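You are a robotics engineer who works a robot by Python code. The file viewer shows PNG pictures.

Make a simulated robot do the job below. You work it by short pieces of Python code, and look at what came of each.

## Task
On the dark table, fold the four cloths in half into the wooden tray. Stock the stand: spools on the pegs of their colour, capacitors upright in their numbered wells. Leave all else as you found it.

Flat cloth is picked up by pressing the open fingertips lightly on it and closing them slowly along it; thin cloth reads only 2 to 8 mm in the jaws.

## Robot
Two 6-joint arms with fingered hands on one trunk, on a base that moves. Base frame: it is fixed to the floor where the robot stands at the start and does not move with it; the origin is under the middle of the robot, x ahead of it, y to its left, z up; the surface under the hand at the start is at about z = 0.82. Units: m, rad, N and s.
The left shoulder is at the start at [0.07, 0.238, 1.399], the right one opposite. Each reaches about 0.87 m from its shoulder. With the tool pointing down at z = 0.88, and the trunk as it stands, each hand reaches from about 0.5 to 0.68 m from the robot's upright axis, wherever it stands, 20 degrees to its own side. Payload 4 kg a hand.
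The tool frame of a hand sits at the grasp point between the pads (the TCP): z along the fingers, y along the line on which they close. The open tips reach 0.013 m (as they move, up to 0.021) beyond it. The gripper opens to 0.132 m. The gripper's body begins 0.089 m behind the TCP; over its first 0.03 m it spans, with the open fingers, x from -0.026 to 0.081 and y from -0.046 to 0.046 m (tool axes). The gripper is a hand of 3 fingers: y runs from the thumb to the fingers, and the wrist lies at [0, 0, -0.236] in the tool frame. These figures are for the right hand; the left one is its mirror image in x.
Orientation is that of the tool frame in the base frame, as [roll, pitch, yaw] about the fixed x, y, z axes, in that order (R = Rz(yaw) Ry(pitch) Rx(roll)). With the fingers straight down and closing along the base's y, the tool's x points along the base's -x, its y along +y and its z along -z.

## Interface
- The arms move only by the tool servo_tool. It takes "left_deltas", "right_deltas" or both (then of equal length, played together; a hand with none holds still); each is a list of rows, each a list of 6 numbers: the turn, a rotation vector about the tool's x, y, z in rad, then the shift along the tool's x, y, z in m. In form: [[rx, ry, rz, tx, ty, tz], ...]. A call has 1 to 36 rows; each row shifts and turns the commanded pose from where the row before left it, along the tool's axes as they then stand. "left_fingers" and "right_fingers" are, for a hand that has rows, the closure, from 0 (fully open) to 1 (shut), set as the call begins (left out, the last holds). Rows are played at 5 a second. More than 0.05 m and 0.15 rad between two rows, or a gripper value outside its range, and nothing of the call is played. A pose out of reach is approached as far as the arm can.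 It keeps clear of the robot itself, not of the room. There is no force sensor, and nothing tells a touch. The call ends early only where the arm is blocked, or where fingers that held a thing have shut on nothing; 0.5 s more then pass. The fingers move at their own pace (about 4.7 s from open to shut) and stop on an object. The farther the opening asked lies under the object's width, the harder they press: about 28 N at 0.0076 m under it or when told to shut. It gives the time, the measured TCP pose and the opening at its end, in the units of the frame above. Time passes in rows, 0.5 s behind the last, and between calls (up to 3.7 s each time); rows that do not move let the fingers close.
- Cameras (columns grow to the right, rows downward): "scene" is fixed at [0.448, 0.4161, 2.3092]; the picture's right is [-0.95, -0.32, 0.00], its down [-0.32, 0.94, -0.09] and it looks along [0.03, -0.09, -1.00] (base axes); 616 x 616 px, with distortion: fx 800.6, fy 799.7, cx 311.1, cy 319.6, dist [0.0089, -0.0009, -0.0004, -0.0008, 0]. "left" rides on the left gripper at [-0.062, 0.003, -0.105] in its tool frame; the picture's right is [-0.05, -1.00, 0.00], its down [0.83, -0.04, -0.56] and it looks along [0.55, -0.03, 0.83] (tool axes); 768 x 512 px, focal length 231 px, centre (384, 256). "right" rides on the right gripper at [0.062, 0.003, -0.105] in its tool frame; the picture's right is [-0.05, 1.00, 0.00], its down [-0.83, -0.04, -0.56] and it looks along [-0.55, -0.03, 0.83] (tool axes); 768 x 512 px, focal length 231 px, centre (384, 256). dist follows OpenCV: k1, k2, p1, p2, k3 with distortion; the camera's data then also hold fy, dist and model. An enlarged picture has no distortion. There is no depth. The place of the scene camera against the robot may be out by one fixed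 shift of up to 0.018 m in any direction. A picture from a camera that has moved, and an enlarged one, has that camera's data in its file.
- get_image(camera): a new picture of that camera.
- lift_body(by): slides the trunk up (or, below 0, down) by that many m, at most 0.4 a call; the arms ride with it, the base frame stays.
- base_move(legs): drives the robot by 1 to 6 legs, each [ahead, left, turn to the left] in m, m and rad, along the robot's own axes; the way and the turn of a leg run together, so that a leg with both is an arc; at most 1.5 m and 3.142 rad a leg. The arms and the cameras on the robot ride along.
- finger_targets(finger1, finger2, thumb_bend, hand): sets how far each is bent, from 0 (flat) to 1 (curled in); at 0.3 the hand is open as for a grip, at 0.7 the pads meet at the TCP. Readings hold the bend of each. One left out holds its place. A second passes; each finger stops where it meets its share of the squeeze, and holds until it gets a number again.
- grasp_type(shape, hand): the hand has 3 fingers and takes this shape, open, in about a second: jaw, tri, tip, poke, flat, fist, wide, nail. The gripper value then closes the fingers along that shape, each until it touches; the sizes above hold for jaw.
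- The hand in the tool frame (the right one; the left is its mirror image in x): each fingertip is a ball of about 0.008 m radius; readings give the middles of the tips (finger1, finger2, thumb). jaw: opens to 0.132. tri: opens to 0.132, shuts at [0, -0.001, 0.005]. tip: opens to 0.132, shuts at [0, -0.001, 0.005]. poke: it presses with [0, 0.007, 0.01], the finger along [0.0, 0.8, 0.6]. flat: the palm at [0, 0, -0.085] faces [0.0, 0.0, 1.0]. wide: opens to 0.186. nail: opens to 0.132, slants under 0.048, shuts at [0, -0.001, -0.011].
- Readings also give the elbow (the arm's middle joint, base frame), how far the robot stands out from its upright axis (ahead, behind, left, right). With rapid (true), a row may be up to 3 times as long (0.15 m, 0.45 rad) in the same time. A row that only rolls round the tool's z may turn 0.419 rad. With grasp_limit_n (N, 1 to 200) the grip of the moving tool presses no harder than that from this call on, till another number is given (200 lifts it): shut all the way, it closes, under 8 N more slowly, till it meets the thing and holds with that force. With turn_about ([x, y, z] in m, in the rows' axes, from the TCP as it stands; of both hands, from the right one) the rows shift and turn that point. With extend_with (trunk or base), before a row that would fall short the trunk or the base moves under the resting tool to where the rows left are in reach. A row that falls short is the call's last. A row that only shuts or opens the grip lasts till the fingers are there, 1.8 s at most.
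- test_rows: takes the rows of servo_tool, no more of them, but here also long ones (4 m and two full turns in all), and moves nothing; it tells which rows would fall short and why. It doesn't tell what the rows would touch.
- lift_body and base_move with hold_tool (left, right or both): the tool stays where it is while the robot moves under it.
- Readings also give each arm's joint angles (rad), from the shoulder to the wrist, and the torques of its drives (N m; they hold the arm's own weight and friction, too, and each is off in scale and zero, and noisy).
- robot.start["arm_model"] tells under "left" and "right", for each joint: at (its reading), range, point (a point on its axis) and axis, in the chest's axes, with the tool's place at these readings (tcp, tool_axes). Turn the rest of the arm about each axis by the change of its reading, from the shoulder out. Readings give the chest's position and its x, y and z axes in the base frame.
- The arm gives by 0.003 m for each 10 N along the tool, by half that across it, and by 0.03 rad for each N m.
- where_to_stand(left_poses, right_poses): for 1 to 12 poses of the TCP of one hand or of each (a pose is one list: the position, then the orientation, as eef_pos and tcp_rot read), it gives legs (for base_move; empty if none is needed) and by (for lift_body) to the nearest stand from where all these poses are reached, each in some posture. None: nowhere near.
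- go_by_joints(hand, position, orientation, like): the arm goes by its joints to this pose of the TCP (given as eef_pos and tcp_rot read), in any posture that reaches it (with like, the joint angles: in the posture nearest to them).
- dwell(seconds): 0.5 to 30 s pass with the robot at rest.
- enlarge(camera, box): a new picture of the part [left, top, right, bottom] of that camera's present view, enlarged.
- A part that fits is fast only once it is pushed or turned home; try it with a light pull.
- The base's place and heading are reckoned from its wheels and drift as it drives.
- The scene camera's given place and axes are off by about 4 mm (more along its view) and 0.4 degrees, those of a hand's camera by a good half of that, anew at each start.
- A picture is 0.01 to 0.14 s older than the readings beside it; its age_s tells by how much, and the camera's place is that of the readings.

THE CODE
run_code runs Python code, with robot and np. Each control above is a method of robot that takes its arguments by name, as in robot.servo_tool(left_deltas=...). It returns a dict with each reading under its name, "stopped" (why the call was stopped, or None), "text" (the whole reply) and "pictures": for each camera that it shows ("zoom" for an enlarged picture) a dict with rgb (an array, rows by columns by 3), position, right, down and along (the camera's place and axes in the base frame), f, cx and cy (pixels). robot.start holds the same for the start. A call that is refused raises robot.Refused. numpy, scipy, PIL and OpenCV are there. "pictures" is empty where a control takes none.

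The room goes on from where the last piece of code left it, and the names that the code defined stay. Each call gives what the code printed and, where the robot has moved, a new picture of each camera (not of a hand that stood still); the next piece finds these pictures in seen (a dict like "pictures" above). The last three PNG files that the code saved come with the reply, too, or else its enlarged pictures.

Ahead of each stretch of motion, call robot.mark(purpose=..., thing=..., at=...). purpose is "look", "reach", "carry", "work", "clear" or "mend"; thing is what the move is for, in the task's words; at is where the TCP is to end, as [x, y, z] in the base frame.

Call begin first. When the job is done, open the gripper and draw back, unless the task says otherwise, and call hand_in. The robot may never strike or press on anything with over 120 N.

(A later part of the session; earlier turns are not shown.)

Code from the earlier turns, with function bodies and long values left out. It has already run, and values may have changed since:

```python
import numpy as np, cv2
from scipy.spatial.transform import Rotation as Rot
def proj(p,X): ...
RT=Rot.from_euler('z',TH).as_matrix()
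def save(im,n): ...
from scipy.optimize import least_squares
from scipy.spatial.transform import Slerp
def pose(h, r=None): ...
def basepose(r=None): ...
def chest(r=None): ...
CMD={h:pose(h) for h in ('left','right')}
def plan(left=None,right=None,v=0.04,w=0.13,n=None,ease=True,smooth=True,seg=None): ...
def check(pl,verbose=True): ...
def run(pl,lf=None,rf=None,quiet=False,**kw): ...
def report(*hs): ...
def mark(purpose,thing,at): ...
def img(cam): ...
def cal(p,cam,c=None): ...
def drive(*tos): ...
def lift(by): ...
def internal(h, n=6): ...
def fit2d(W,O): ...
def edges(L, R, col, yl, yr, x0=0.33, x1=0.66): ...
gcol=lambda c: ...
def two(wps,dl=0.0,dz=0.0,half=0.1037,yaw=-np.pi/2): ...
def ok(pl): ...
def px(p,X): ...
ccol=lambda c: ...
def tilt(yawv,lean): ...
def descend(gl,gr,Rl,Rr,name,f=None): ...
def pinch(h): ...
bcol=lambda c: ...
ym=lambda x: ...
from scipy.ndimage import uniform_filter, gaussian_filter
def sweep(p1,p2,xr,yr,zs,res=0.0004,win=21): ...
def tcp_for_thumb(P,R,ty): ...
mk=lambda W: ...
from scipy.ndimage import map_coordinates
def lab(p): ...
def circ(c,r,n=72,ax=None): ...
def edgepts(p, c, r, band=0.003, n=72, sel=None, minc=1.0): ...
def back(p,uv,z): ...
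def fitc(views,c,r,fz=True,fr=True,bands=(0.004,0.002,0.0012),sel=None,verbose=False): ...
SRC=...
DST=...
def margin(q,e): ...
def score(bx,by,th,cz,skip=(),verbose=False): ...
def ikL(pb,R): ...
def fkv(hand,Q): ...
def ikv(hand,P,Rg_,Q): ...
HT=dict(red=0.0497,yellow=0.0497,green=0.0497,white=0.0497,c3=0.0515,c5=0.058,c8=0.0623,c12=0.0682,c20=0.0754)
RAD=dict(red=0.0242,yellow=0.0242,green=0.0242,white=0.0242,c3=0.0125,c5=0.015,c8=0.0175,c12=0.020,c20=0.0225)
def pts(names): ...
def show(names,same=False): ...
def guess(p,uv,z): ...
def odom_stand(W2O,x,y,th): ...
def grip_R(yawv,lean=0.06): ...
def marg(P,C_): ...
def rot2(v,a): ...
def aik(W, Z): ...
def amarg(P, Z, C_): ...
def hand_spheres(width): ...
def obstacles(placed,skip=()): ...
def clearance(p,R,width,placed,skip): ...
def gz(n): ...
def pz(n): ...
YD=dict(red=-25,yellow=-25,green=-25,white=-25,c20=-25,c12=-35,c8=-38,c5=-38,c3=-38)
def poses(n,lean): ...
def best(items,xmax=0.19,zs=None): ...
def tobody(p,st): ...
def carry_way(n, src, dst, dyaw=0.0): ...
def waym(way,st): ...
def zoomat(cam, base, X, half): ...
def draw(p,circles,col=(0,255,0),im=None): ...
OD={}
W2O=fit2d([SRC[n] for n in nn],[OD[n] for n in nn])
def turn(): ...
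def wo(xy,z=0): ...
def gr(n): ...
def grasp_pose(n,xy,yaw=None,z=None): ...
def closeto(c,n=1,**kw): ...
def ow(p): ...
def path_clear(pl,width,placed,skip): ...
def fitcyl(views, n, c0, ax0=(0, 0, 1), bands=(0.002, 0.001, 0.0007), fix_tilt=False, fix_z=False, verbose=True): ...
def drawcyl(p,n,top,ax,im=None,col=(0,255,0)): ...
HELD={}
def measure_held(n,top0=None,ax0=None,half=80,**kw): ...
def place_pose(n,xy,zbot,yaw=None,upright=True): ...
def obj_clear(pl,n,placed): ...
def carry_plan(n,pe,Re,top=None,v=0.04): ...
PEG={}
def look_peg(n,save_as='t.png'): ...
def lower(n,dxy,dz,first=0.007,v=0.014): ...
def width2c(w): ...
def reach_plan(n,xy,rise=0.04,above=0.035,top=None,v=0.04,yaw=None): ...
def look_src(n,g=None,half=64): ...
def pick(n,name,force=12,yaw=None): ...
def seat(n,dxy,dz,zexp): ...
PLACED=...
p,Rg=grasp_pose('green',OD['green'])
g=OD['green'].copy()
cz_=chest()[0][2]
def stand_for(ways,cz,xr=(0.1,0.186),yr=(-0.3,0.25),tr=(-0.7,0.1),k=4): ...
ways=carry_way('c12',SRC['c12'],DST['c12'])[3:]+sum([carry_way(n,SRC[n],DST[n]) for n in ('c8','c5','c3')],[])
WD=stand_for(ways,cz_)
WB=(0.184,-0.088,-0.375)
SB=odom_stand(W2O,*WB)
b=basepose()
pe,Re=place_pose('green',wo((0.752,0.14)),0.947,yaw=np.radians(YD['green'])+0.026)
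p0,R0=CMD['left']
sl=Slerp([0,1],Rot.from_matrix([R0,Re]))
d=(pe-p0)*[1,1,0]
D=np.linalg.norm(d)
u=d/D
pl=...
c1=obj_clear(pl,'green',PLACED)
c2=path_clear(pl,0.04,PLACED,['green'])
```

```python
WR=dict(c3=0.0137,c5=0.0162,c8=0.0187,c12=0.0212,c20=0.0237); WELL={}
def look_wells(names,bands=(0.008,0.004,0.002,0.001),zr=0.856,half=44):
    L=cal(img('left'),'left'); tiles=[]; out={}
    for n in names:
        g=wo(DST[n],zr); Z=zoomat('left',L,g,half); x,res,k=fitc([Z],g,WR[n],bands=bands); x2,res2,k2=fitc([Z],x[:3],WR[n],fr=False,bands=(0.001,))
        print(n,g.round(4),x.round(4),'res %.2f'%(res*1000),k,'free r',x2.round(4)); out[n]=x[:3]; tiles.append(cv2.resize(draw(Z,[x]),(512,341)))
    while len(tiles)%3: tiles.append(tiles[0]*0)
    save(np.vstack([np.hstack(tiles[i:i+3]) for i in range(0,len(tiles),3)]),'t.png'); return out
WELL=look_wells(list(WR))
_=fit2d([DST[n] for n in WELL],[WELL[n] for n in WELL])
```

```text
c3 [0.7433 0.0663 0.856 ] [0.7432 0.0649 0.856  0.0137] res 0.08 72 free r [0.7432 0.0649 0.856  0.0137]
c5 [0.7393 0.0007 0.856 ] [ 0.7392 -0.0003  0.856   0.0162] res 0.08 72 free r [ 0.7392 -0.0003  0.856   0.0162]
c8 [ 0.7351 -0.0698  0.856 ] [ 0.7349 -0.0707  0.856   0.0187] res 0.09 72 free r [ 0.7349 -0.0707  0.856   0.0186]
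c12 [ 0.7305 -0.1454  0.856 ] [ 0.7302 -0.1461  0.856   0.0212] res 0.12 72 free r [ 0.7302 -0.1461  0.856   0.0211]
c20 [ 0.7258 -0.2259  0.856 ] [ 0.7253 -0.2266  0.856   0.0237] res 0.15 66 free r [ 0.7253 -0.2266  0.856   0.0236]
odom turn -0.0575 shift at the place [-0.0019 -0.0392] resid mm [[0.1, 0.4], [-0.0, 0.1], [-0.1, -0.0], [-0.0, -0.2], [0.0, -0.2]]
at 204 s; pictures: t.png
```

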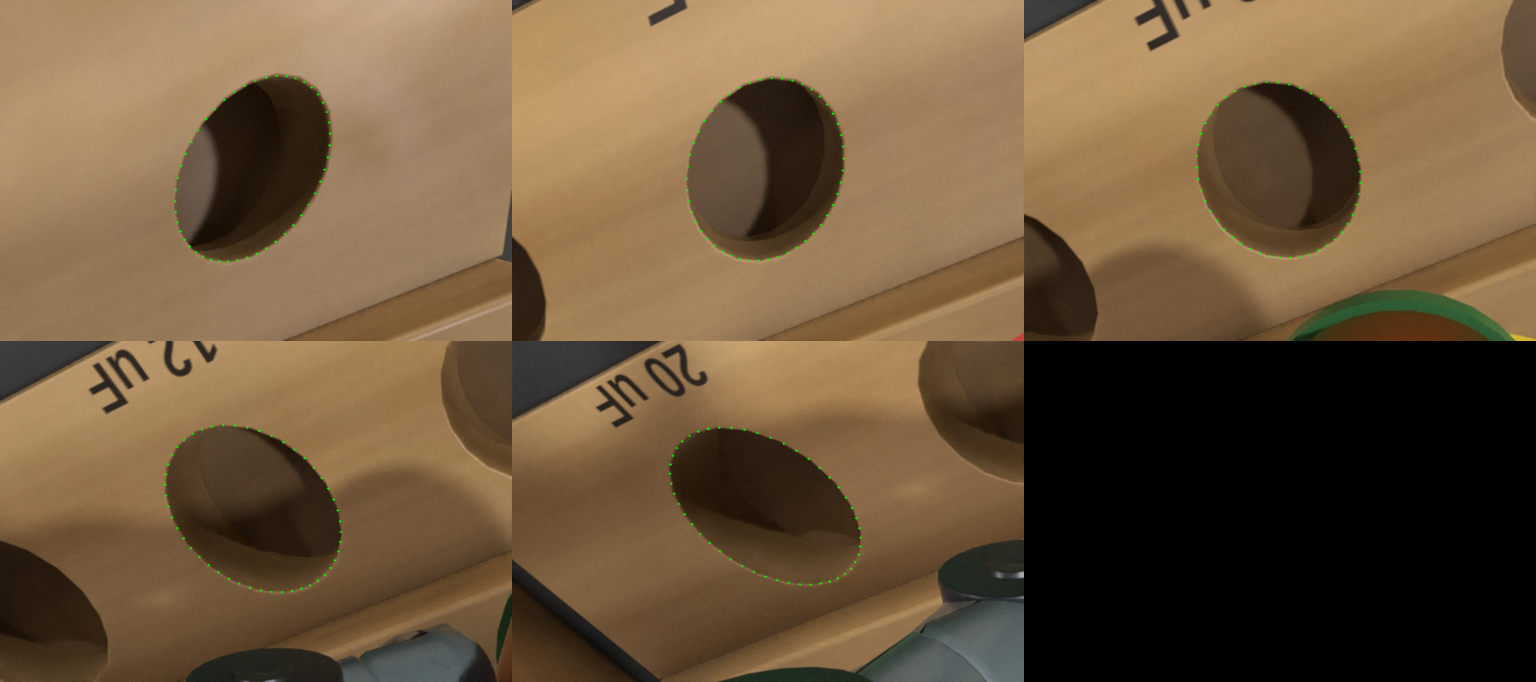

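```python
W2O_old=W2O
W2O=fit2d([DST[n] for n in WELL],[WELL[n] for n in WELL])
L=cal(img('left'),'left'); tiles=[]
for n in ('c3','c5','c8','c12'):
    Z=zoomat('left',L,WELL[n],32); im=(255*np.clip((Z['rgb']/255.)*1.9,0,1)**0.8).astype(np.uint8)
    im2=im.copy()
    for z,col in ((0.845,(255,0,0)),(0.835,(0,255,0)),(0.825,(0,128,255))): im2=draw(Z,[np.r_[WELL[n][:2],z,WR[n]]],col=col,im=im2)
    tiles.append(im2)
save(np.vstack([np.hstack(tiles[:2]),np.hstack(tiles[2:])]),'t.png')
```

```text
odom turn -0.0575 shift at the place [-0.0019 -0.0392] resid mm [[0.1, 0.4], [-0.0, 0.1], [-0.1, -0.0], [-0.0, -0.2], [0.0, -0.2]]
at 204 s; pictures: t.png
```

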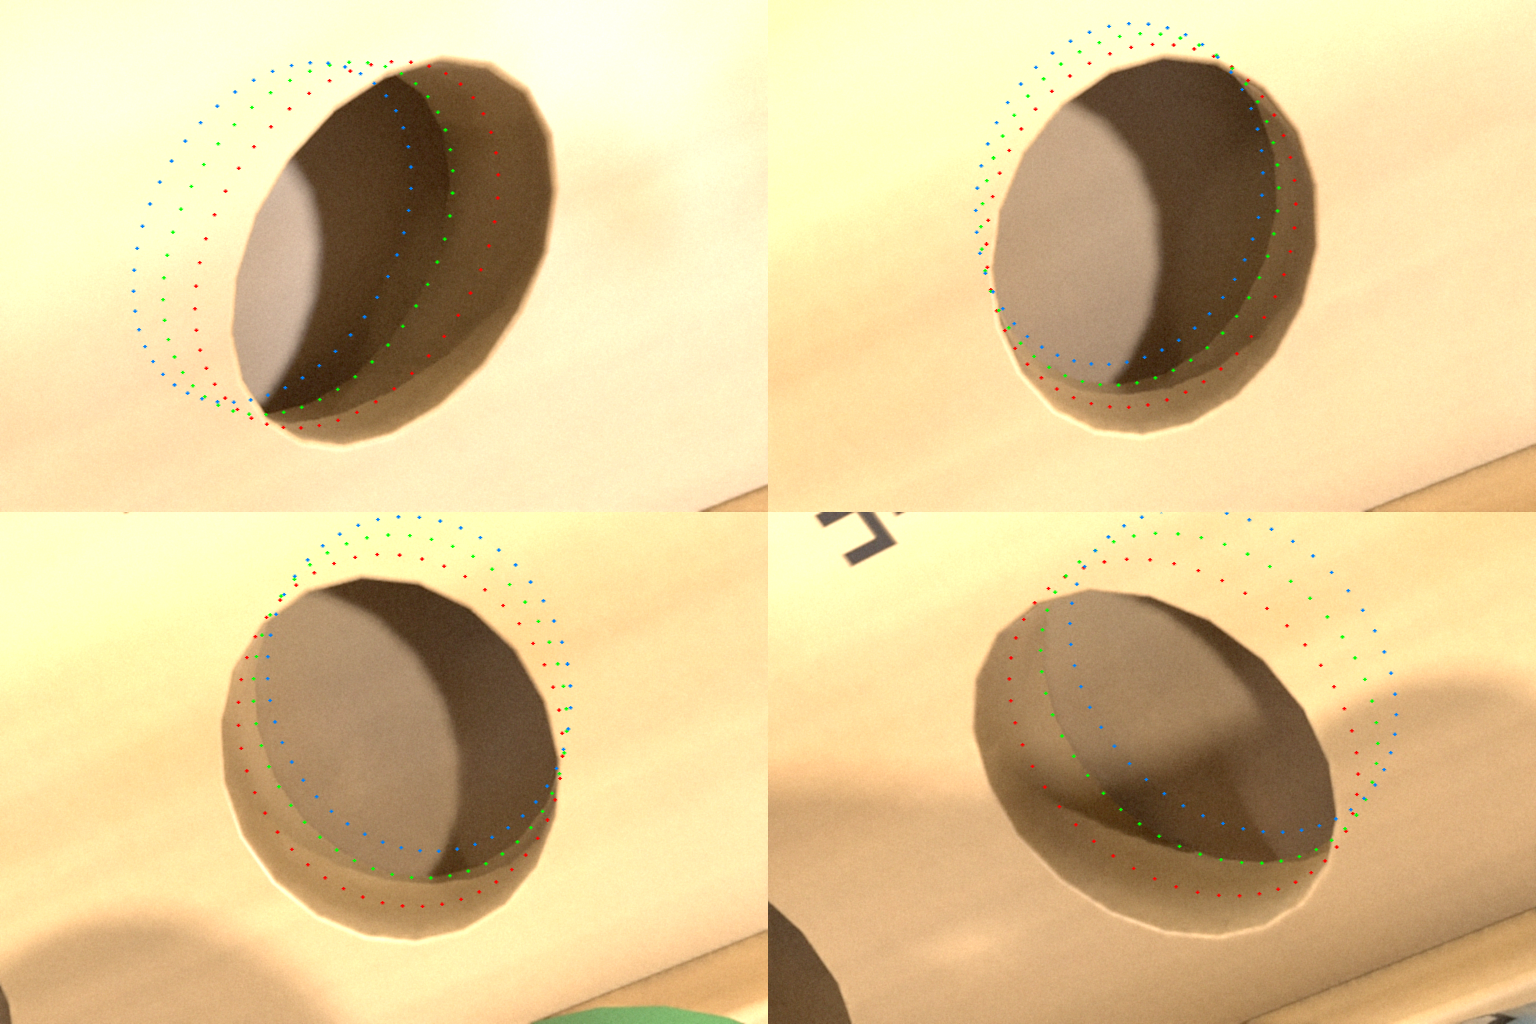

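```python
Z,top,ax=measure_held('green')
PEG['green']=wo(DST['green'],0.8765)+[0.0002,0.0004,0]
pe,Re=place_pose('green',PEG['green'],0.935); pe[0]-=0.0007; p0,R0=CMD['left']
pl=plan(left=[(p0*0.3+pe*0.7+[0,0,0.007],Slerp([0,1],Rot.from_matrix([R0,Re]))(0.7).as_matrix()),(pe,Re)],v=0.035)
c1=obj_clear(pl,'green',PLACED); c2=path_clear(pl,0.04,PLACED,['green']); print(c1,c2)
if ok(pl) and min(c[0] for c in c1+c2)>10:
    mark('carry','green spool',pe+[0,0,-0.058]); r=run(pl); pg,bot=look_peg('green')
```

```text
green top [ 0.7593 -0.0495  0.9958] tilt [-0.026  0.011] bottom [ 0.7606 -0.05    0.9461] res 0.11 mm [(0, 71), (1, 23), (2, 72)] inl 120
   in tool [ 0.002   0.0015 -0.0114] [ 0.126  0.006 -0.992]
[(20, 'yellow'), (20, 'yellow'), (28, 'yellow'), (43, 'yellow'), (53, 'yellow')] [(47, 'yellow'), (45, 'yellow'), (47, 'wall'), (34, 'wall'), (27, 'wall')]
left pos [ 0.8061 -0.1514  0.9731] err mm [-0.1 -0.3 -0. ] rot err [ 0.    -0.001  0.001] w 0.0402 tips [[-0.0121, 0.0288, 0.0046], [0.0118, 0.0279, 0.0048], [-0.0004, -0.028, 0.0037]] 
   q [0.471, -0.052, 0.0, 1.374, -0.038, -1.714, -1.62] tau [16.73, -1.05, -1.84, 8.02, 0.08, 0.31, 0.21]
t 205.2 base [ 0.1845 -0.0989 -0.4273] chest z 1.4239
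green top [ 0.8068 -0.1532  0.9836] tilt [-0.021  0.014] bottom [ 0.8079 -0.1539  0.9339] res 0.17 mm [(0, 70), (1, 24), (2, 60)] inl 111
   in tool [ 0.0028  0.0013 -0.0102] [ 0.102  0.003 -0.995]
disc [ 0.8067 -0.153   0.8765  0.035 ] res 0.03 38 free z [ 0.8068 -0.153   0.8761  0.035 ]
spool bottom - peg (mm) [ 1.2 -0.9 57.4]
at 205 s; pictures: scene, left, t.png
```

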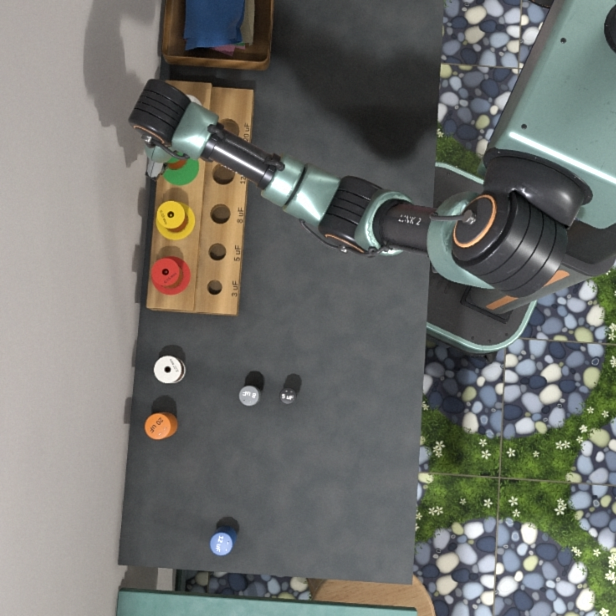

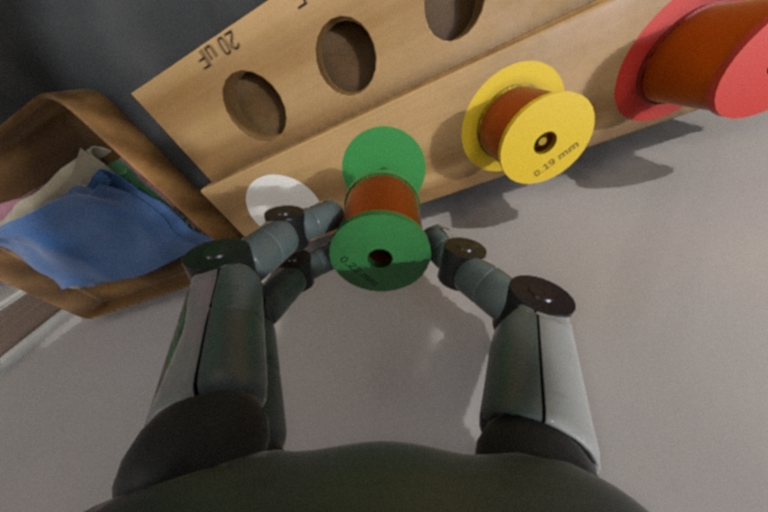

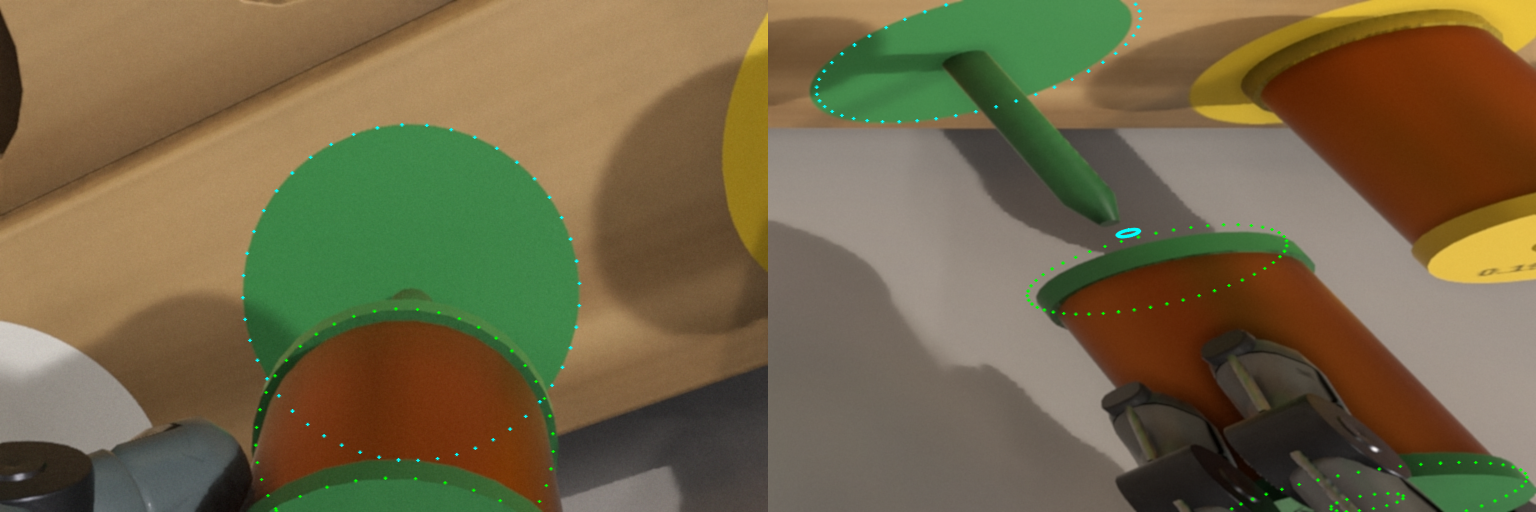

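```python
HELD['green']=(np.array([0.0025,0.0014,-0.0113]),np.array([0.154,0.003,-0.988]))
p,Rt=pose('left'); top0=p+Rt@HELD['green'][0]; ax0=Rt@HELD['green'][1]
Z,top,ax=measure_held('green',bands=(0.0008,0.0006))
R=cal(img('right'),'right'); Zr=zoomat('right',R,PEG['green']+[0,0,0.06],44)
save(np.hstack([drawcyl(Z,'green',top,ax,im=drawcyl(Z,'green',top0,ax0,col=(255,0,0))),drawcyl(Zr,'green',top,ax,im=drawcyl(Zr,'green',top0,ax0,col=(255,0,0)))]),'t.png')
print('bottom - peg',((top-ax*HT['green']-pg)*1000).round(1), ((top0-ax0*HT['green']-pg)*1000).round(1))
```

```text
green top [ 0.8059 -0.153   0.9847] tilt [-0.004 -0.001] bottom [ 0.8061 -0.1529  0.935 ] res 0.11 mm [(0, 70), (1, 20), (2, 70)] inl 119
   in tool [ 0.0021  0.0016 -0.0114] [ 0.124  0.008 -0.992]
bottom - peg [-0.6  0.  58.5] [-1.6  0.5 58.5]
at 205 s; pictures: t.png
```

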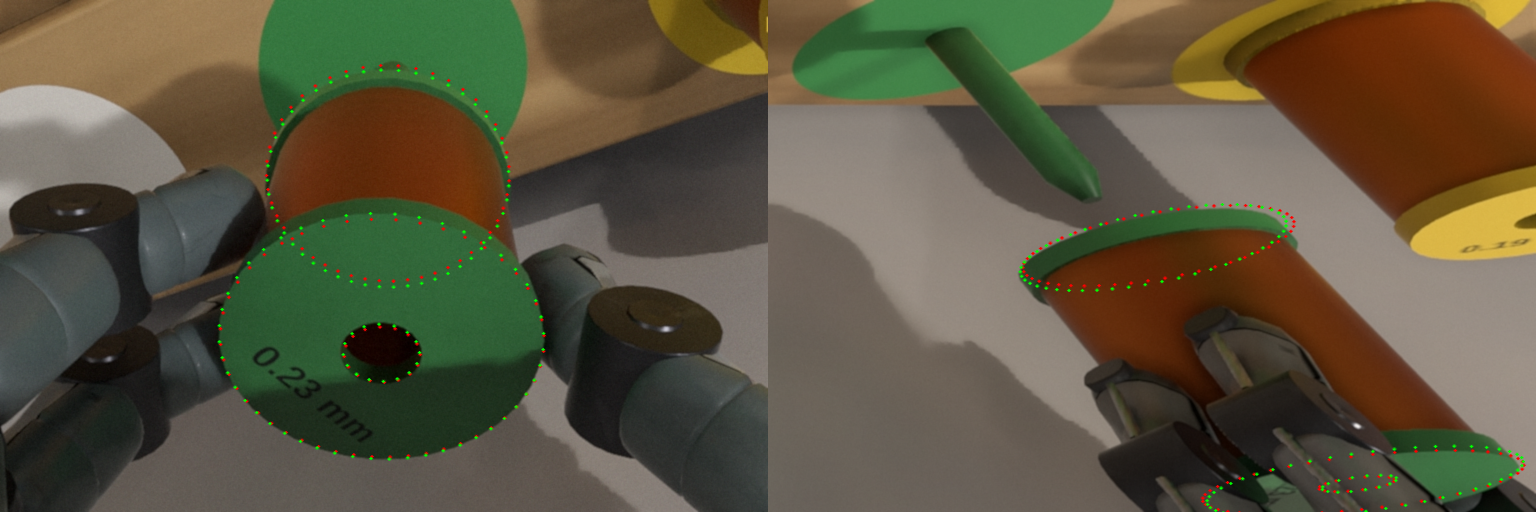

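```python
_mh=measure_held
def measure_held(n,top0=None,ax0=None,half=80,**kw):
    kw.setdefault('bands',(0.0011,0.0008,0.0006) if top0 is None else (0.0015,0.001,0.0007)); return _mh(n,top0,ax0,half,**kw)
if seat('green',[0.0,0.0],-0.0586,0.8768):
    PLACED=['red','yellow','green']
    pl=reach_plan('white',wo(SRC['white']),v=0.045,top=0.972); cl=path_clear(pl,0.06,PLACED,[]); print(cl)
    if ok(pl) and min(c[0] for c in cl)>3:
        mark('clear','green spool',CMD['left'][0]+[0,0,0.04]); r=closeto(0.545)
        if r['left_gripper_width']>0.055:
            mark('reach','white spool',grasp_pose('white',wo(SRC['white']))[0]); r=run(pl); print(look_src('white'))
```

```text
left pos [ 0.8065 -0.1509  0.9143] err mm [ 0.3  0.1 -0.2] rot err [-0.001 -0.003  0.001] w 0.0384 tips [[-0.0121, 0.0288, 0.0046], [0.0121, 0.028, 0.0061], [0.0002, -0.0291, 0.0042]] 
   q [0.452, -0.045, 0.0, 1.216, -0.03, -1.538, -1.618] tau [15.7, -0.09, -1.61, 7.02, 0.2, 0.02, 0.12]
t 207.0 base [ 0.1845 -0.0989 -0.4273] chest z 1.4239
green top [ 0.8067 -0.1525  0.9253] tilt [ 0.002 -0.003] bottom [ 0.8066 -0.1524  0.8756] res 0.09 mm [(0, 69), (1, 21), (2, 70)] inl 116
   in tool [ 0.0023  0.0013 -0.0108] [ 0.132  0.007 -0.991]
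slip 0.7 mm bottom z 0.8756
[(6, 'green'), (19, 'green'), (29, 'wall'), (30, 'wall'), (30, 'red'), (28, 'red'), (20, 'red'), (28, 'red'), (33, 'wall'), (33, 'wall'), (24, 'white')]
left pos [ 0.8062 -0.1512  0.9145] err mm [-0.1 -0.1 -0. ] rot err [-0.001 -0.003  0.001] w 0.0591 tips [[-0.0111, 0.0386, 0.0046], [0.0124, 0.0376, 0.0058], [0.0002, -0.0392, 0.0038]] 
   q [0.454, -0.047, 0.0, 1.215, -0.031, -1.538, -1.616] tau [15.31, -1.25, -2.06, 6.57, 0.13, 0.13, 0.15]
t 208.1 base [ 0.1845 -0.0989 -0.4273] chest z 1.424
left pos [0.8213 0.2169 0.9049] err mm [-0.7 -0.2  0.2] rot err [-0.001  0.001  0.001] w 0.0594 tips [[-0.0111, 0.0386, 0.0046], [0.0124, 0.0376, 0.0058], [0.0002, -0.0392, 0.0038]] 
   q [0.065, 0.812, 0.0, 1.265, 0.883, -1.286, -1.991] tau [9.71, 11.48, -2.0, 5.01, 0.1, 0.05, 0.24]
t 211.6 base [ 0.1845 -0.0989 -0.4273] chest z 1.4239
white expected [0.8226 0.2157 0.8697] found [0.8229 0.215  0.8697 0.0242] res 0.07 59
True
at 212 s; pictures: scene, left, seat.png, t.png
```

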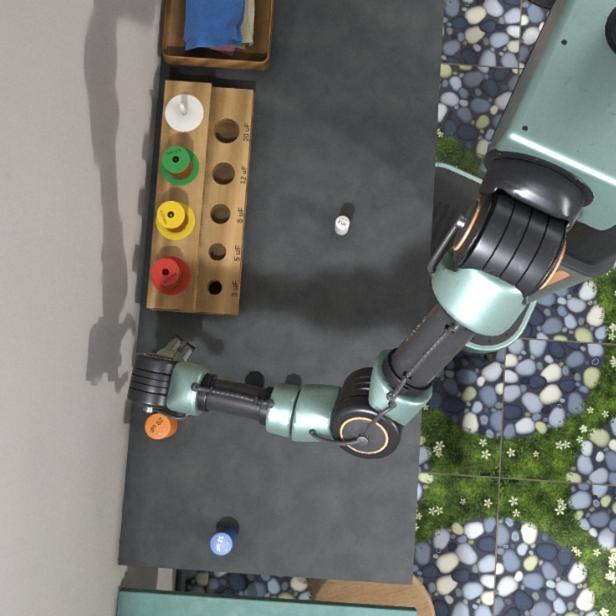

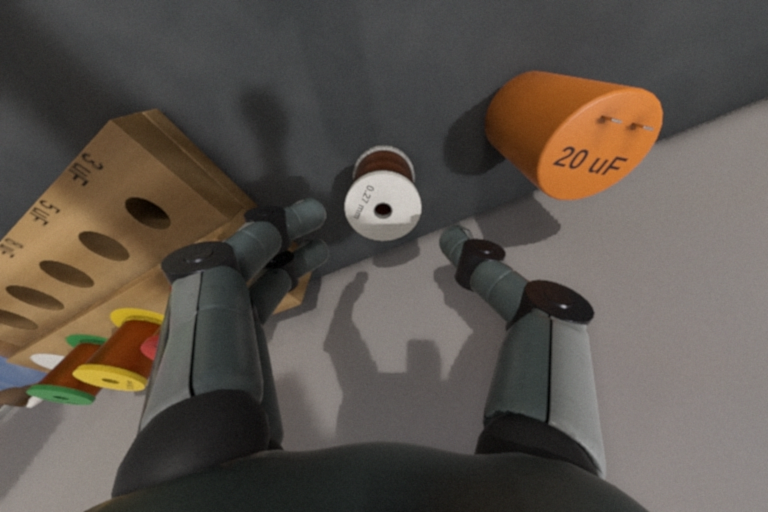

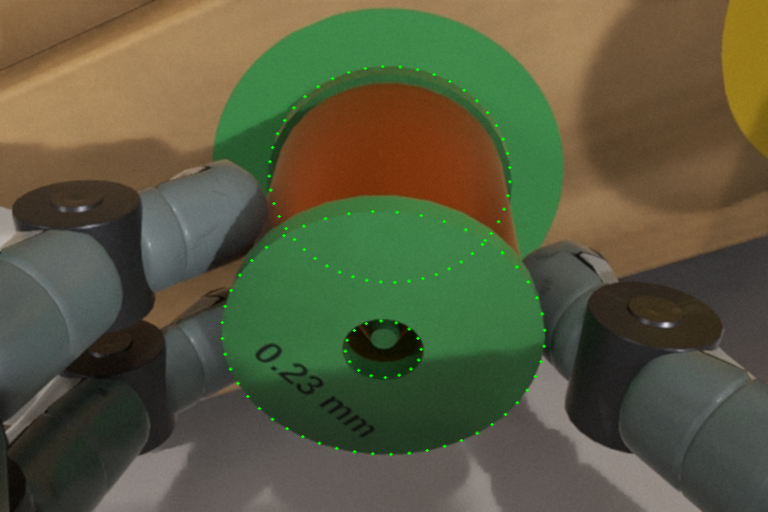

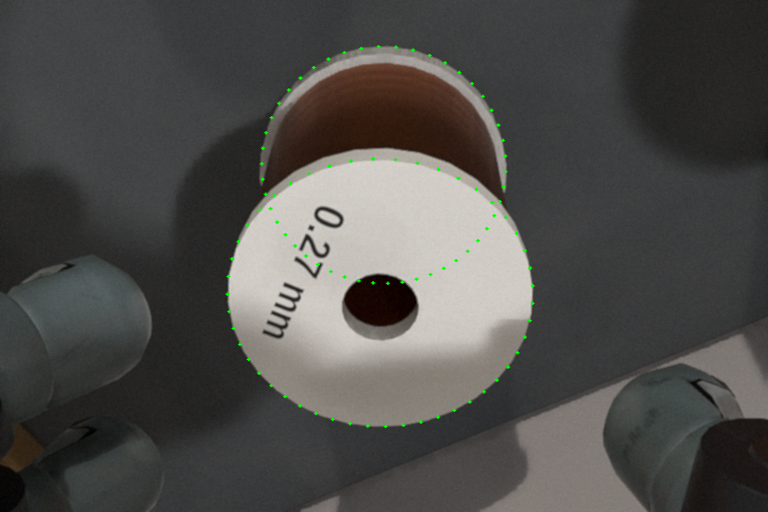

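```python
if pick('white','white spool'):
    PEG['white']=wo(DST['white'],0.8765)
    pe,Re=place_pose('white',PEG['white'],0.935); pe[0]-=0.0007; pl=carry_plan('white',pe,Re,top=pe[2]+0.014,v=0.04)
    c1=obj_clear(pl,'white',PLACED); c2=path_clear(pl,0.04,PLACED,['white']); print(c1,c2)
    if ok(pl) and min(c[0] for c in c1+c2)>10:
        mark('carry','white spool',pe+[0,0,-0.058]); r=run(pl); pg,bot=look_peg('white')
```

```text
white expected [0.8229 0.215  0.8697] found [0.8228 0.2152 0.8697 0.0242] res 0.12 66
left pos [0.8211 0.2158 0.858 ] err mm [-0.5 -0.5  0.3] rot err [-0.001  0.001  0.001] w 0.0399 tips [[-0.0117, 0.0266, 0.0047], [0.012, 0.0268, 0.0047], [0.0007, -0.0308, 0.0046]] 
   q [0.124, 0.714, 0.0, 1.1, 0.81, -1.206, -2.089] tau [9.29, 11.2, -1.9, 5.29, 0.14, 0.18, 0.22]
t 214.5 base [ 0.1845 -0.0989 -0.4273] chest z 1.4239
white top [0.8226 0.2146 0.8696] tilt [ 0.004 -0.001] bottom [0.8224 0.2146 0.8199] res 0.11 mm [(0, 71), (1, 24), (2, 72)] inl 117
   in tool [ 0.0036  0.0001 -0.0112] [ 0.153 -0.    -0.988]
[(54, 'c20'), (56, 'c20'), (66, 'back'), (65, 'back'), (46, 'red'), (24, 'red'), (23, 'red'), (23, 'red'), (23, 'yellow'), (23, 'yellow'), (23, 'yellow'), (23, 'green'), (23, 'green'), (25, 'green'), (40, 'green'), (52, 'green')] [(21, 'c20'), (35, 'wall'), (35, 'wall'), (35, 'wall'), (35, 'wall'), (35, 'wall'), (35, 'wall'), (35, 'wall'), (35, 'wall'), (35, 'wall'), (35, 'wall'), (35, 'wall'), (35, 'wall'), (35, 'wall'), (34, 'wall'), (34, 'wall')]
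left pos [ 0.7976 -0.2515  0.9737] err mm [-0.5  0.3  0.6] rot err [ 0.002 -0.004  0.   ] w 0.0399 tips [[-0.0117, 0.0266, 0.0047], [0.012, 0.0268, 0.0047], [0.0007, -0.0308, 0.0046]] 
   q [0.588, -0.248, 0.0, 1.148, -0.218, -1.588, -1.534] tau [17.91, -3.39, -1.85, 7.82, 0.21, 0.21, 0.17]
t 218.9 base [ 0.1845 -0.0989 -0.4273] chest z 1.4239
white top [ 0.7992 -0.2525  0.9851] tilt [-0.011  0.001] bottom [ 0.7997 -0.2525  0.9354] res 0.16 mm [(0, 68), (1, 20), (2, 72)] inl 117
   in tool [ 0.0037  0.0001 -0.0109] [ 0.146  0.001 -0.989]
disc [ 0.8012 -0.2528  0.8765  0.035 ] res 0.05 38 free z [ 0.801  -0.2527  0.8772  0.035 ]
spool bottom - peg (mm) [-1.4  0.2 58.9]
at 219 s; pictures: scene, left, t.png
```

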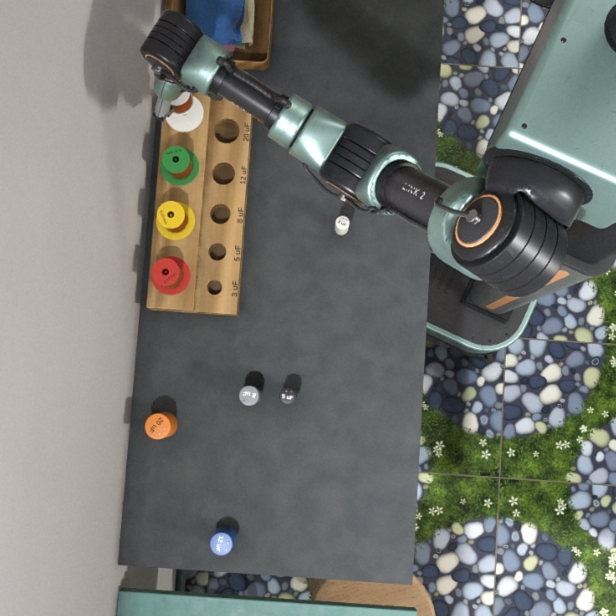

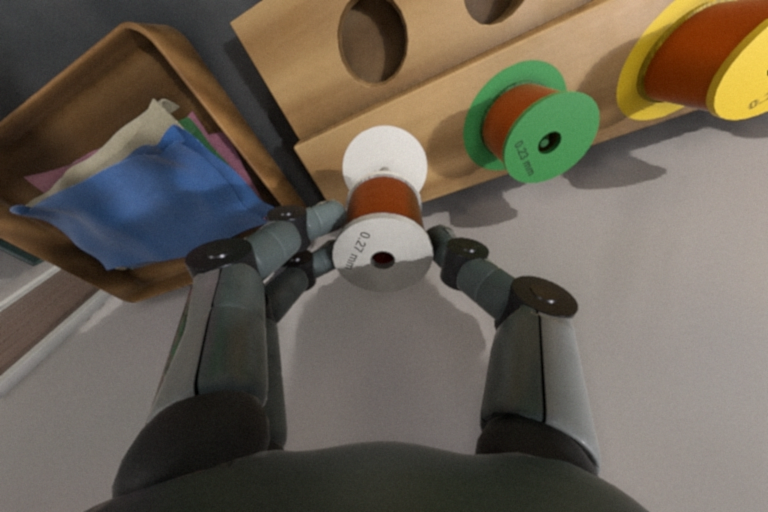

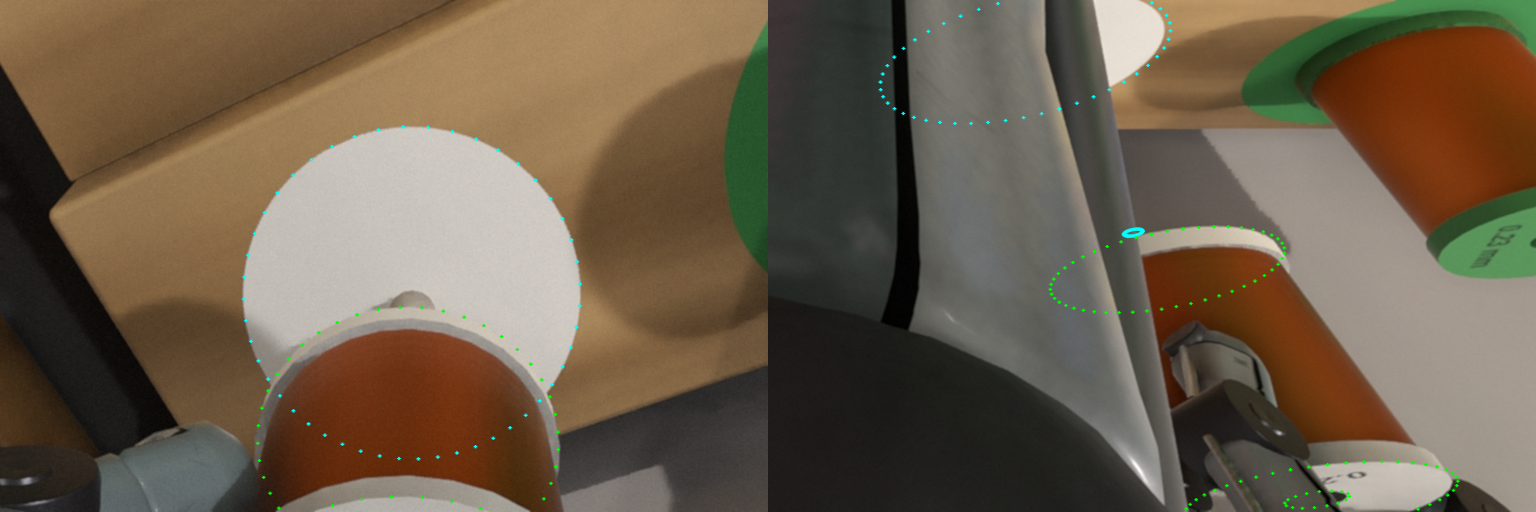

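```python
if seat('white',[0.0012,-0.0002],-0.0585,0.8768):
    PLACED=['red','yellow','green','white']
    pl=reach_plan('c20',wo(SRC['c20']),v=0.045,top=0.972,above=0.028); cl=path_clear(pl,0.06,PLACED,[]); print(cl); check(pl)
    if ok(pl) and min(c[0] for c in cl)>3:
        mark('clear','white spool',CMD['left'][0]+[0,0,0.04]); r=closeto(0.545)
        if r['left_gripper_width']>0.055:
            mark('reach','20 uF capacitor',grasp_pose('c20',wo(SRC['c20']))[0]); r=run(pl); print(look_src('c20',half=72))
```

```text
left pos [ 0.7992 -0.2516  0.915 ] err mm [-0.   0.3  0.4] rot err [ 0.002 -0.004  0.   ] w 0.0399 tips [[-0.0117, 0.0266, 0.0047], [0.012, 0.0268, 0.0047], [0.0007, -0.0308, 0.0046]] 
   q [0.599, -0.223, 0.0, 0.951, -0.197, -1.403, -1.504] tau [18.02, -3.39, -1.85, 7.99, 0.15, 0.29, 0.17]
t 220.7 base [ 0.1845 -0.0989 -0.4273] chest z 1.4239
white top [ 0.8007 -0.2526  0.9263] tilt [-0.012  0.004] bottom [ 0.8013 -0.2528  0.8766] res 0.13 mm [(0, 70), (1, 24), (2, 72)] inl 106
   in tool [ 0.0036  0.0001 -0.0108] [ 0.144 -0.002 -0.99 ]
slip 0.2 mm bottom z 0.8766
[(6, 'white'), (18, 'white'), (33, 'green'), (33, 'wall'), (32, 'green'), (33, 'wall'), (31, 'yellow'), (31, 'red'), (29, 'red'), (31, 'red'), (32, 'wall'), (32, 'wall'), (32, 'wall'), (32, 'wall'), (29, 'c20'), (19, 'c20')]
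left 16 rows; max ik err 0.0000 at 4 q end [ 0.07  0.98  1.05  1.09 -1.22 -2.09] min [ 0.01 -0.22  1.   -0.19 -1.72 -2.09] max [ 0.6   1.01  1.57  1.1  -1.22 -1.51]
every row is in reach
left fingertips at the last pose, as now bent (base frame): [[0.702, 0.5, 0.925], [0.726, 0.495, 0.929], [0.727, 0.553, 0.928]]
left pos [ 0.7992 -0.2519  0.9154] err mm [0.  0.1 0.8] rot err [ 0.002 -0.004  0.   ] w 0.0591 tips [[-0.0124, 0.0365, 0.0058], [0.0117, 0.0374, 0.0057], [0.0004, -0.0388, 0.0035]] 
   q [0.599, -0.223, 0.0, 0.951, -0.195, -1.401, -1.504] tau [16.47, -2.79, -2.02, 7.06, 0.09, 0.09, 0.15]
t 221.9 base [ 0.1845 -0.0989 -0.4273] chest z 1.424
left pos [0.832  0.3174 0.9318] err mm [-0.5  0.6  0.4] rot err [-0.002  0.003 -0.001] w 0.0594 tips [[-0.0119, 0.0372, 0.0049], [0.0111, 0.0388, 0.0058], [0.0004, -0.0388, 0.0035]] 
   q [0.058, 0.986, 0.0, 1.077, 1.096, -1.227, -2.072] tau [8.53, 13.91, -1.83, 3.28, 0.14, 0.04, 0.2]
t 226.3 base [ 0.1845 -0.0989 -0.4273] chest z 1.4239
c20 expected [0.8333 0.3156 0.8954] found [0.8331 0.3148 0.8954 0.0225] res 0.13 60
True
at 226 s; pictures: scene, left, seat.png, t.png
```

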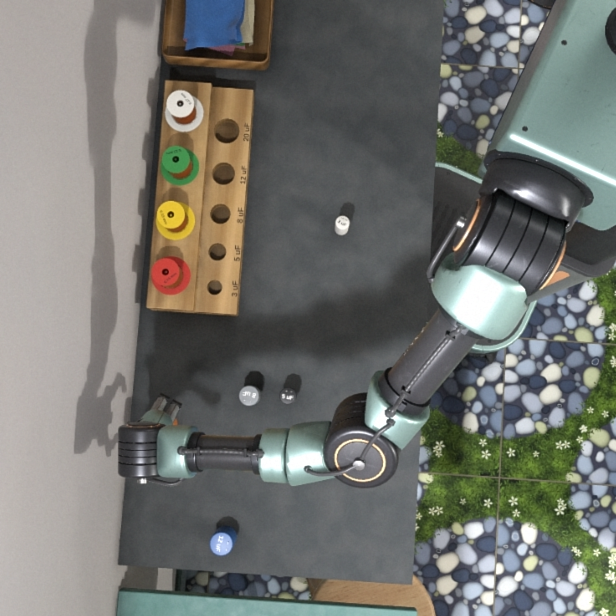

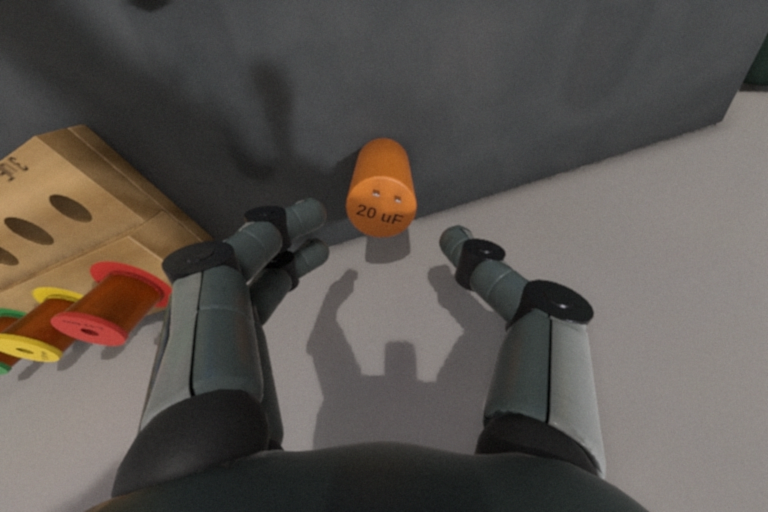

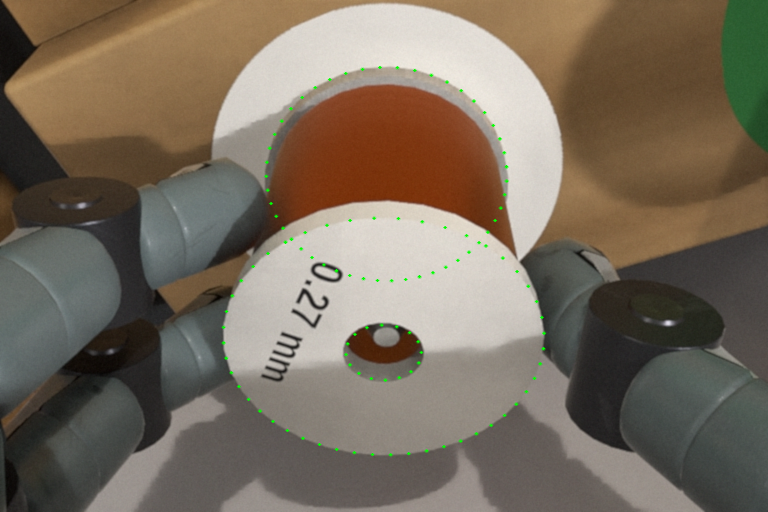

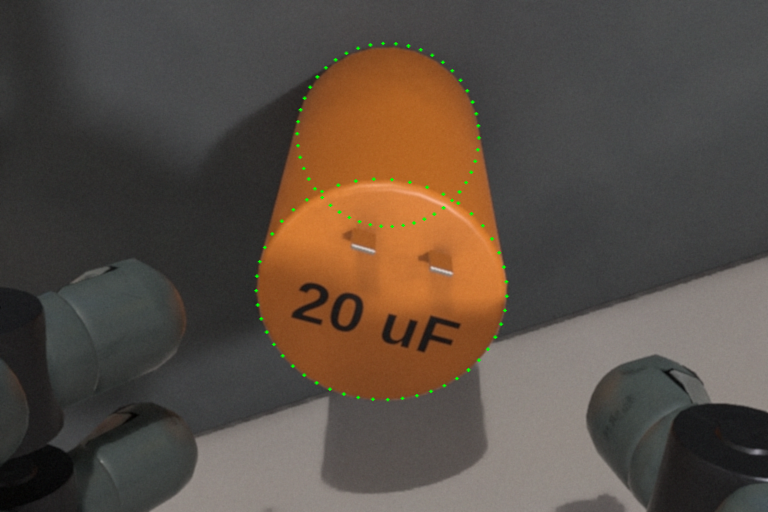

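```python
print(pick('c20','20 uF capacitor',force=14))
p,Rt=pose('left'); free=HELD['c20']
Z,top,ax=measure_held('c20',OD['c20'],(0,0,1),half=96,fix_tilt=True,fix_z=True); save(np.hstack([drawcyl(Z,'c20',top,ax),Z['rgb']]),'t.png')
GRIPZ={'c20':Z}
```

```text
c20 expected [0.8331 0.3148 0.8954] found [0.833  0.3152 0.8954 0.0225] res 0.19 52
left pos [0.8313 0.3164 0.8872] err mm [-0.3  0.5  0.1] rot err [-0.004  0.004  0.001] w 0.0366 tips [[-0.0118, 0.0261, 0.0045], [0.0125, 0.0268, 0.005], [0.0003, -0.0291, 0.0043]] 
   q [0.145, 0.878, 0.0, 0.915, 1.004, -1.173, -2.173] tau [8.98, 13.73, -1.89, 4.09, 0.22, 0.19, 0.19]
t 229.2 base [ 0.1845 -0.0989 -0.4273] chest z 1.4239
c20 top [0.8332 0.3141 0.8946] tilt [-0.009 -0.004] bottom [0.8339 0.3144 0.8192] res 0.07 mm [(0, 68), (1, 26)] inl 86
   in tool [ 0.0038  0.0012 -0.0069] [ 0.142  0.013 -0.99 ]
False
c20 top [0.8326 0.3143 0.8954] tilt [0. 0.] bottom [0.8326 0.3143 0.82  ] res 0.14 mm [(0, 67), (1, 11)] inl 52
   in tool [ 0.0033  0.0013 -0.0078] [ 0.147  0.006 -0.989]
at 229 s; pictures: scene, left, t.png
```

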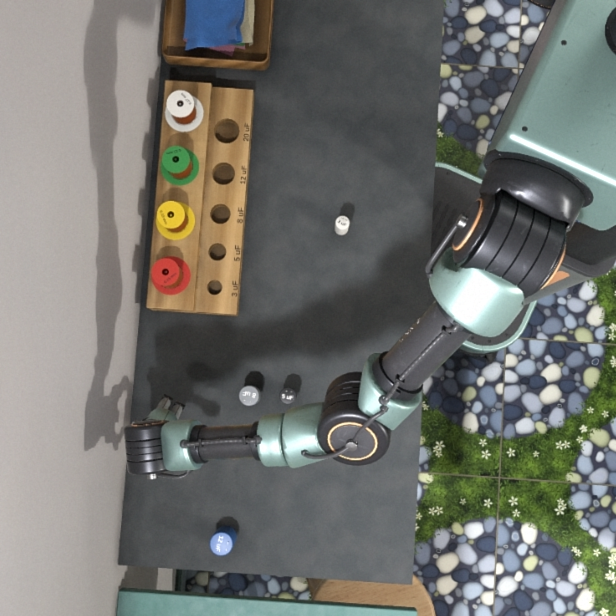

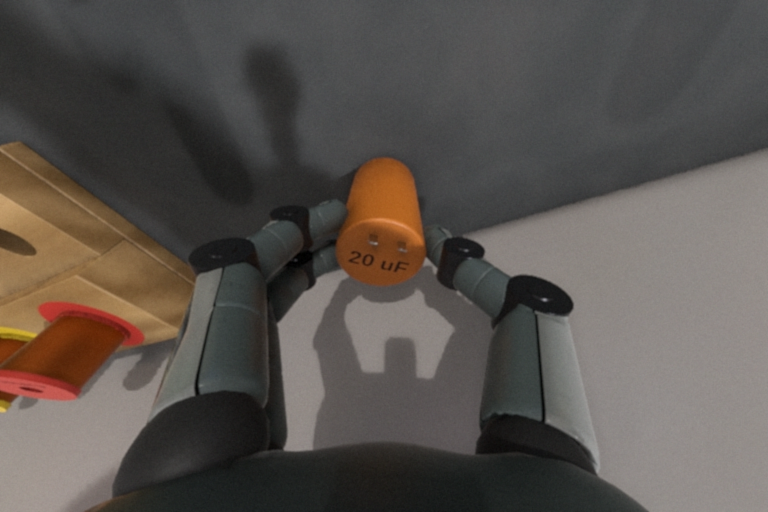

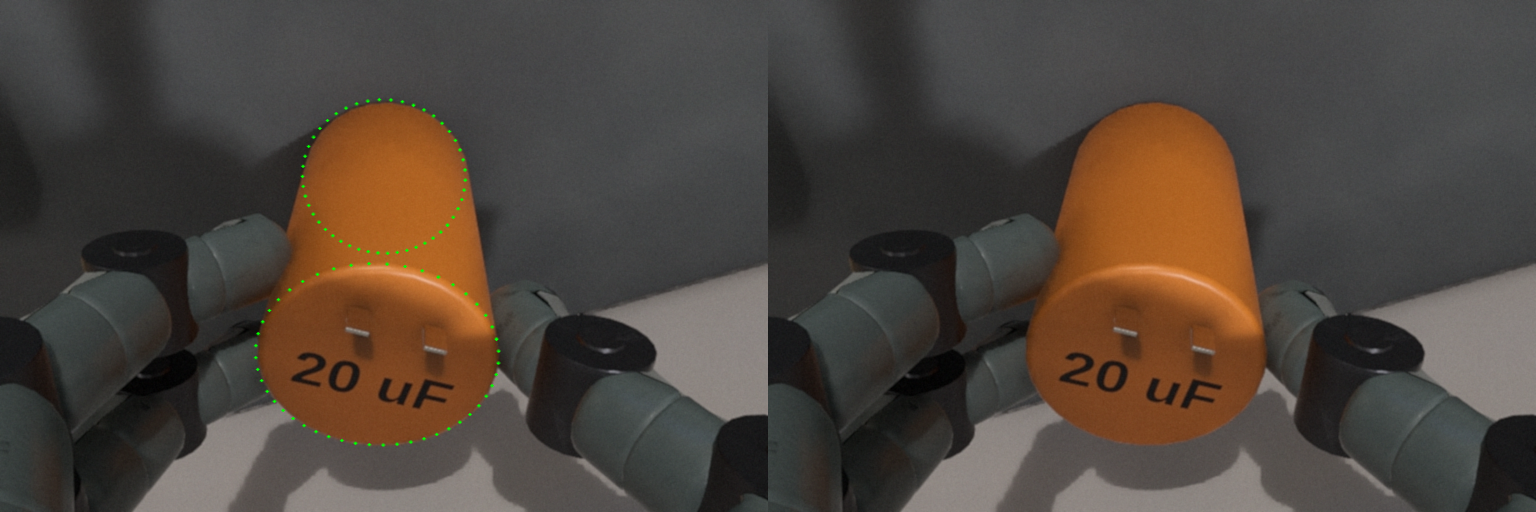

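```python
from scipy.spatial import ConvexHull
FIL=[0.002]
def cap_pts(n,top,ax,f,dr=0.0):
    r=RAD[n]+dr; h=HT[n]; a=np.arange(120)*2*np.pi/120; u=np.cross([0,1,0],ax); u/=np.linalg.norm(u); v=np.cross(ax,u); E=np.outer(np.cos(a),u)+np.outer(np.sin(a),v); P=[]
    for b_ in np.linspace(0,np.pi/2,8):
        P.append(top+E*(r-f+f*np.cos(b_))-ax*(f-f*np.sin(b_))); P.append(top+E*(r-f+f*np.cos(b_))-ax*(h-f+f*np.sin(b_)))
    return np.vstack(P)
def hull_px(p,n,top,ax,f,dr=0.0):
    uv=proj(p,cap_pts(n,top,ax,f,dr)@RT.T); H=ConvexHull(uv); return uv[H.vertices],H.equations
def fitsil(views,n,top0,ax0,free=(0,1,2,3,4),bands=(8,4,2.5),zmin=None,verbose=True,dr=0.0):
    x=np.r_[top0,ax0[0]/ax0[2],ax0[1]/ax0[2],FIL[0],dr]; free=list(free); LB=[lab(p) for p in views]
    def un(x): ax=np.r_[x[3:5],1]; return x[:3],ax/np.linalg.norm(ax)
    for band in bands:
        E=[]
        for p,Lb in zip(views,LB):
            V,_=hull_px(p,n,*un(x),x[5],x[6]); V=np.vstack([V,V[:1]]); s=np.r_[0,np.cumsum(np.linalg.norm(np.diff(V,axis=0),axis=1))]; ss=np.linspace(0,s[-1],160,endpoint=False)
            at=lambda q:np.stack([np.interp(q%s[-1],s,V[:,k]) for k in (0,1)],1)
            Q=at(ss); T=at(ss+3)-at(ss-3); T/=np.linalg.norm(T,axis=1)[:,None]; N=np.c_[T[:,1],-T[:,0]]; t=np.linspace(-band,band,33); e=[]
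            for q,nn_,tt in zip(Q,N,T):
                uv=q+np.outer(t,nn_)
                if uv.min()<2 or uv[:,0].max()>Lb.shape[1]-2 or uv[:,1].max()>Lb.shape[0]-2: continue
                val=sum(np.stack([map_coordinates(Lb[:,:,k],[uv[:,1]+o*tt[1]-.5,uv[:,0]+o*tt[0]-.5],order=1) for k in range(3)],1) for o in (-1.5,0,1.5))/3
                g=gaussian_filter(np.linalg.norm(np.gradient(val,axis=0),axis=1),1.0); k=g.argmax()
                if k<2 or k>30 or np.linalg.norm(val[0]-val[-1])<2.5: continue
                d=(g[k-1]-g[k+1])/(2*(g[k-1]-2*g[k]+g[k+1])+1e-12); e.append(uv[k]+d*(uv[k+1]-uv[k-1])/2)
            E.append(np.array(e))
        def f(y):
            w=x.copy(); w[free]=y; out=[]
            for p,e in zip(views,E):
                _,eq=hull_px(p,n,*un(w),w[5],w[6]); out.append((e@eq[:,:2].T+eq[:,2]).max(1))
            return np.concatenate(out)
        sc=np.array([1e-3,1e-3,1e-3,.02,.02,1e-3,1e-3])[free]; x0=x[free].copy()
        s=least_squares(lambda y:f(x0+(y-1)*sc),np.ones(len(free)),loss='cauchy',f_scale=max(band/8,0.4),diff_step=1e-2); x[free]=x0+(s.x-1)*sc
    res=f(x[free]); top,ax=un(x)
    if verbose: print(n,'top',top.round(4),'tilt',x[3:5].round(3),'bottom',(top-ax*HT[n]).round(4),'fillet %.4f dr %.5f'%(x[5],x[6]),'res %.2f px'%np.median(np.abs(res)),len(res),'inl',int((np.abs(res)<0.8).sum()))
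    return top,ax,x
def drawsil(p,n,top,ax,im=None,col=(0,255,0)):
    im=p['rgb'].copy() if im is None else im
    V,_=hull_px(p,n,top,ax,FIL[0]); V=np.vstack([V,V[:1]]); s=np.r_[0,np.cumsum(np.linalg.norm(np.diff(V,axis=0),axis=1))]
    for q in np.linspace(0,s[-1],70): cv2.circle(im,tuple(int(round((np.interp(q,s,V[:,k])-.5)*16)) for k in (0,1)),14,col,-1,cv2.LINE_AA,4)
    return im
L=cal(img('left'),'left'); Z=zoomat('left',L,top-np.array([0,0,0.03]),72)
t0=np.array([0.8328,0.3143,0.8954]); a0=np.array([0,0,1.])
fitsil([Z],'c20',t0,a0,free=(0,1)); fitsil([Z],'c20',t0,a0,free=(0,1,5,6)); fitsil([Z],'c20',t0,a0,free=(0,1,3,4)); tp,ax,x=fitsil([Z],'c20',t0,a0)
save(drawsil(Z,'c20',tp,ax),'t.png')
```

```text
c20 top [0.833  0.3147 0.8954] tilt [0. 0.] bottom [0.833  0.3147 0.82  ] fillet 0.0020 dr 0.00000 res 0.52 px 96 inl 65
c20 top [0.8332 0.3143 0.8954] tilt [0. 0.] bottom [0.8332 0.3143 0.82  ] fillet 0.0010 dr -0.00001 res 0.54 px 146 inl 92
c20 top [0.8343 0.3137 0.8954] tilt [ 0.018 -0.017] bottom [0.8329 0.3149 0.82  ] fillet 0.0020 dr 0.00000 res 0.33 px 143 inl 99
c20 top [0.833  0.3142 0.8962] tilt [ 0.002 -0.01 ] bottom [0.8328 0.315  0.8208] fillet 0.0020 dr 0.00000 res 0.20 px 152 inl 145
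at 229 s; pictures: t.png
```

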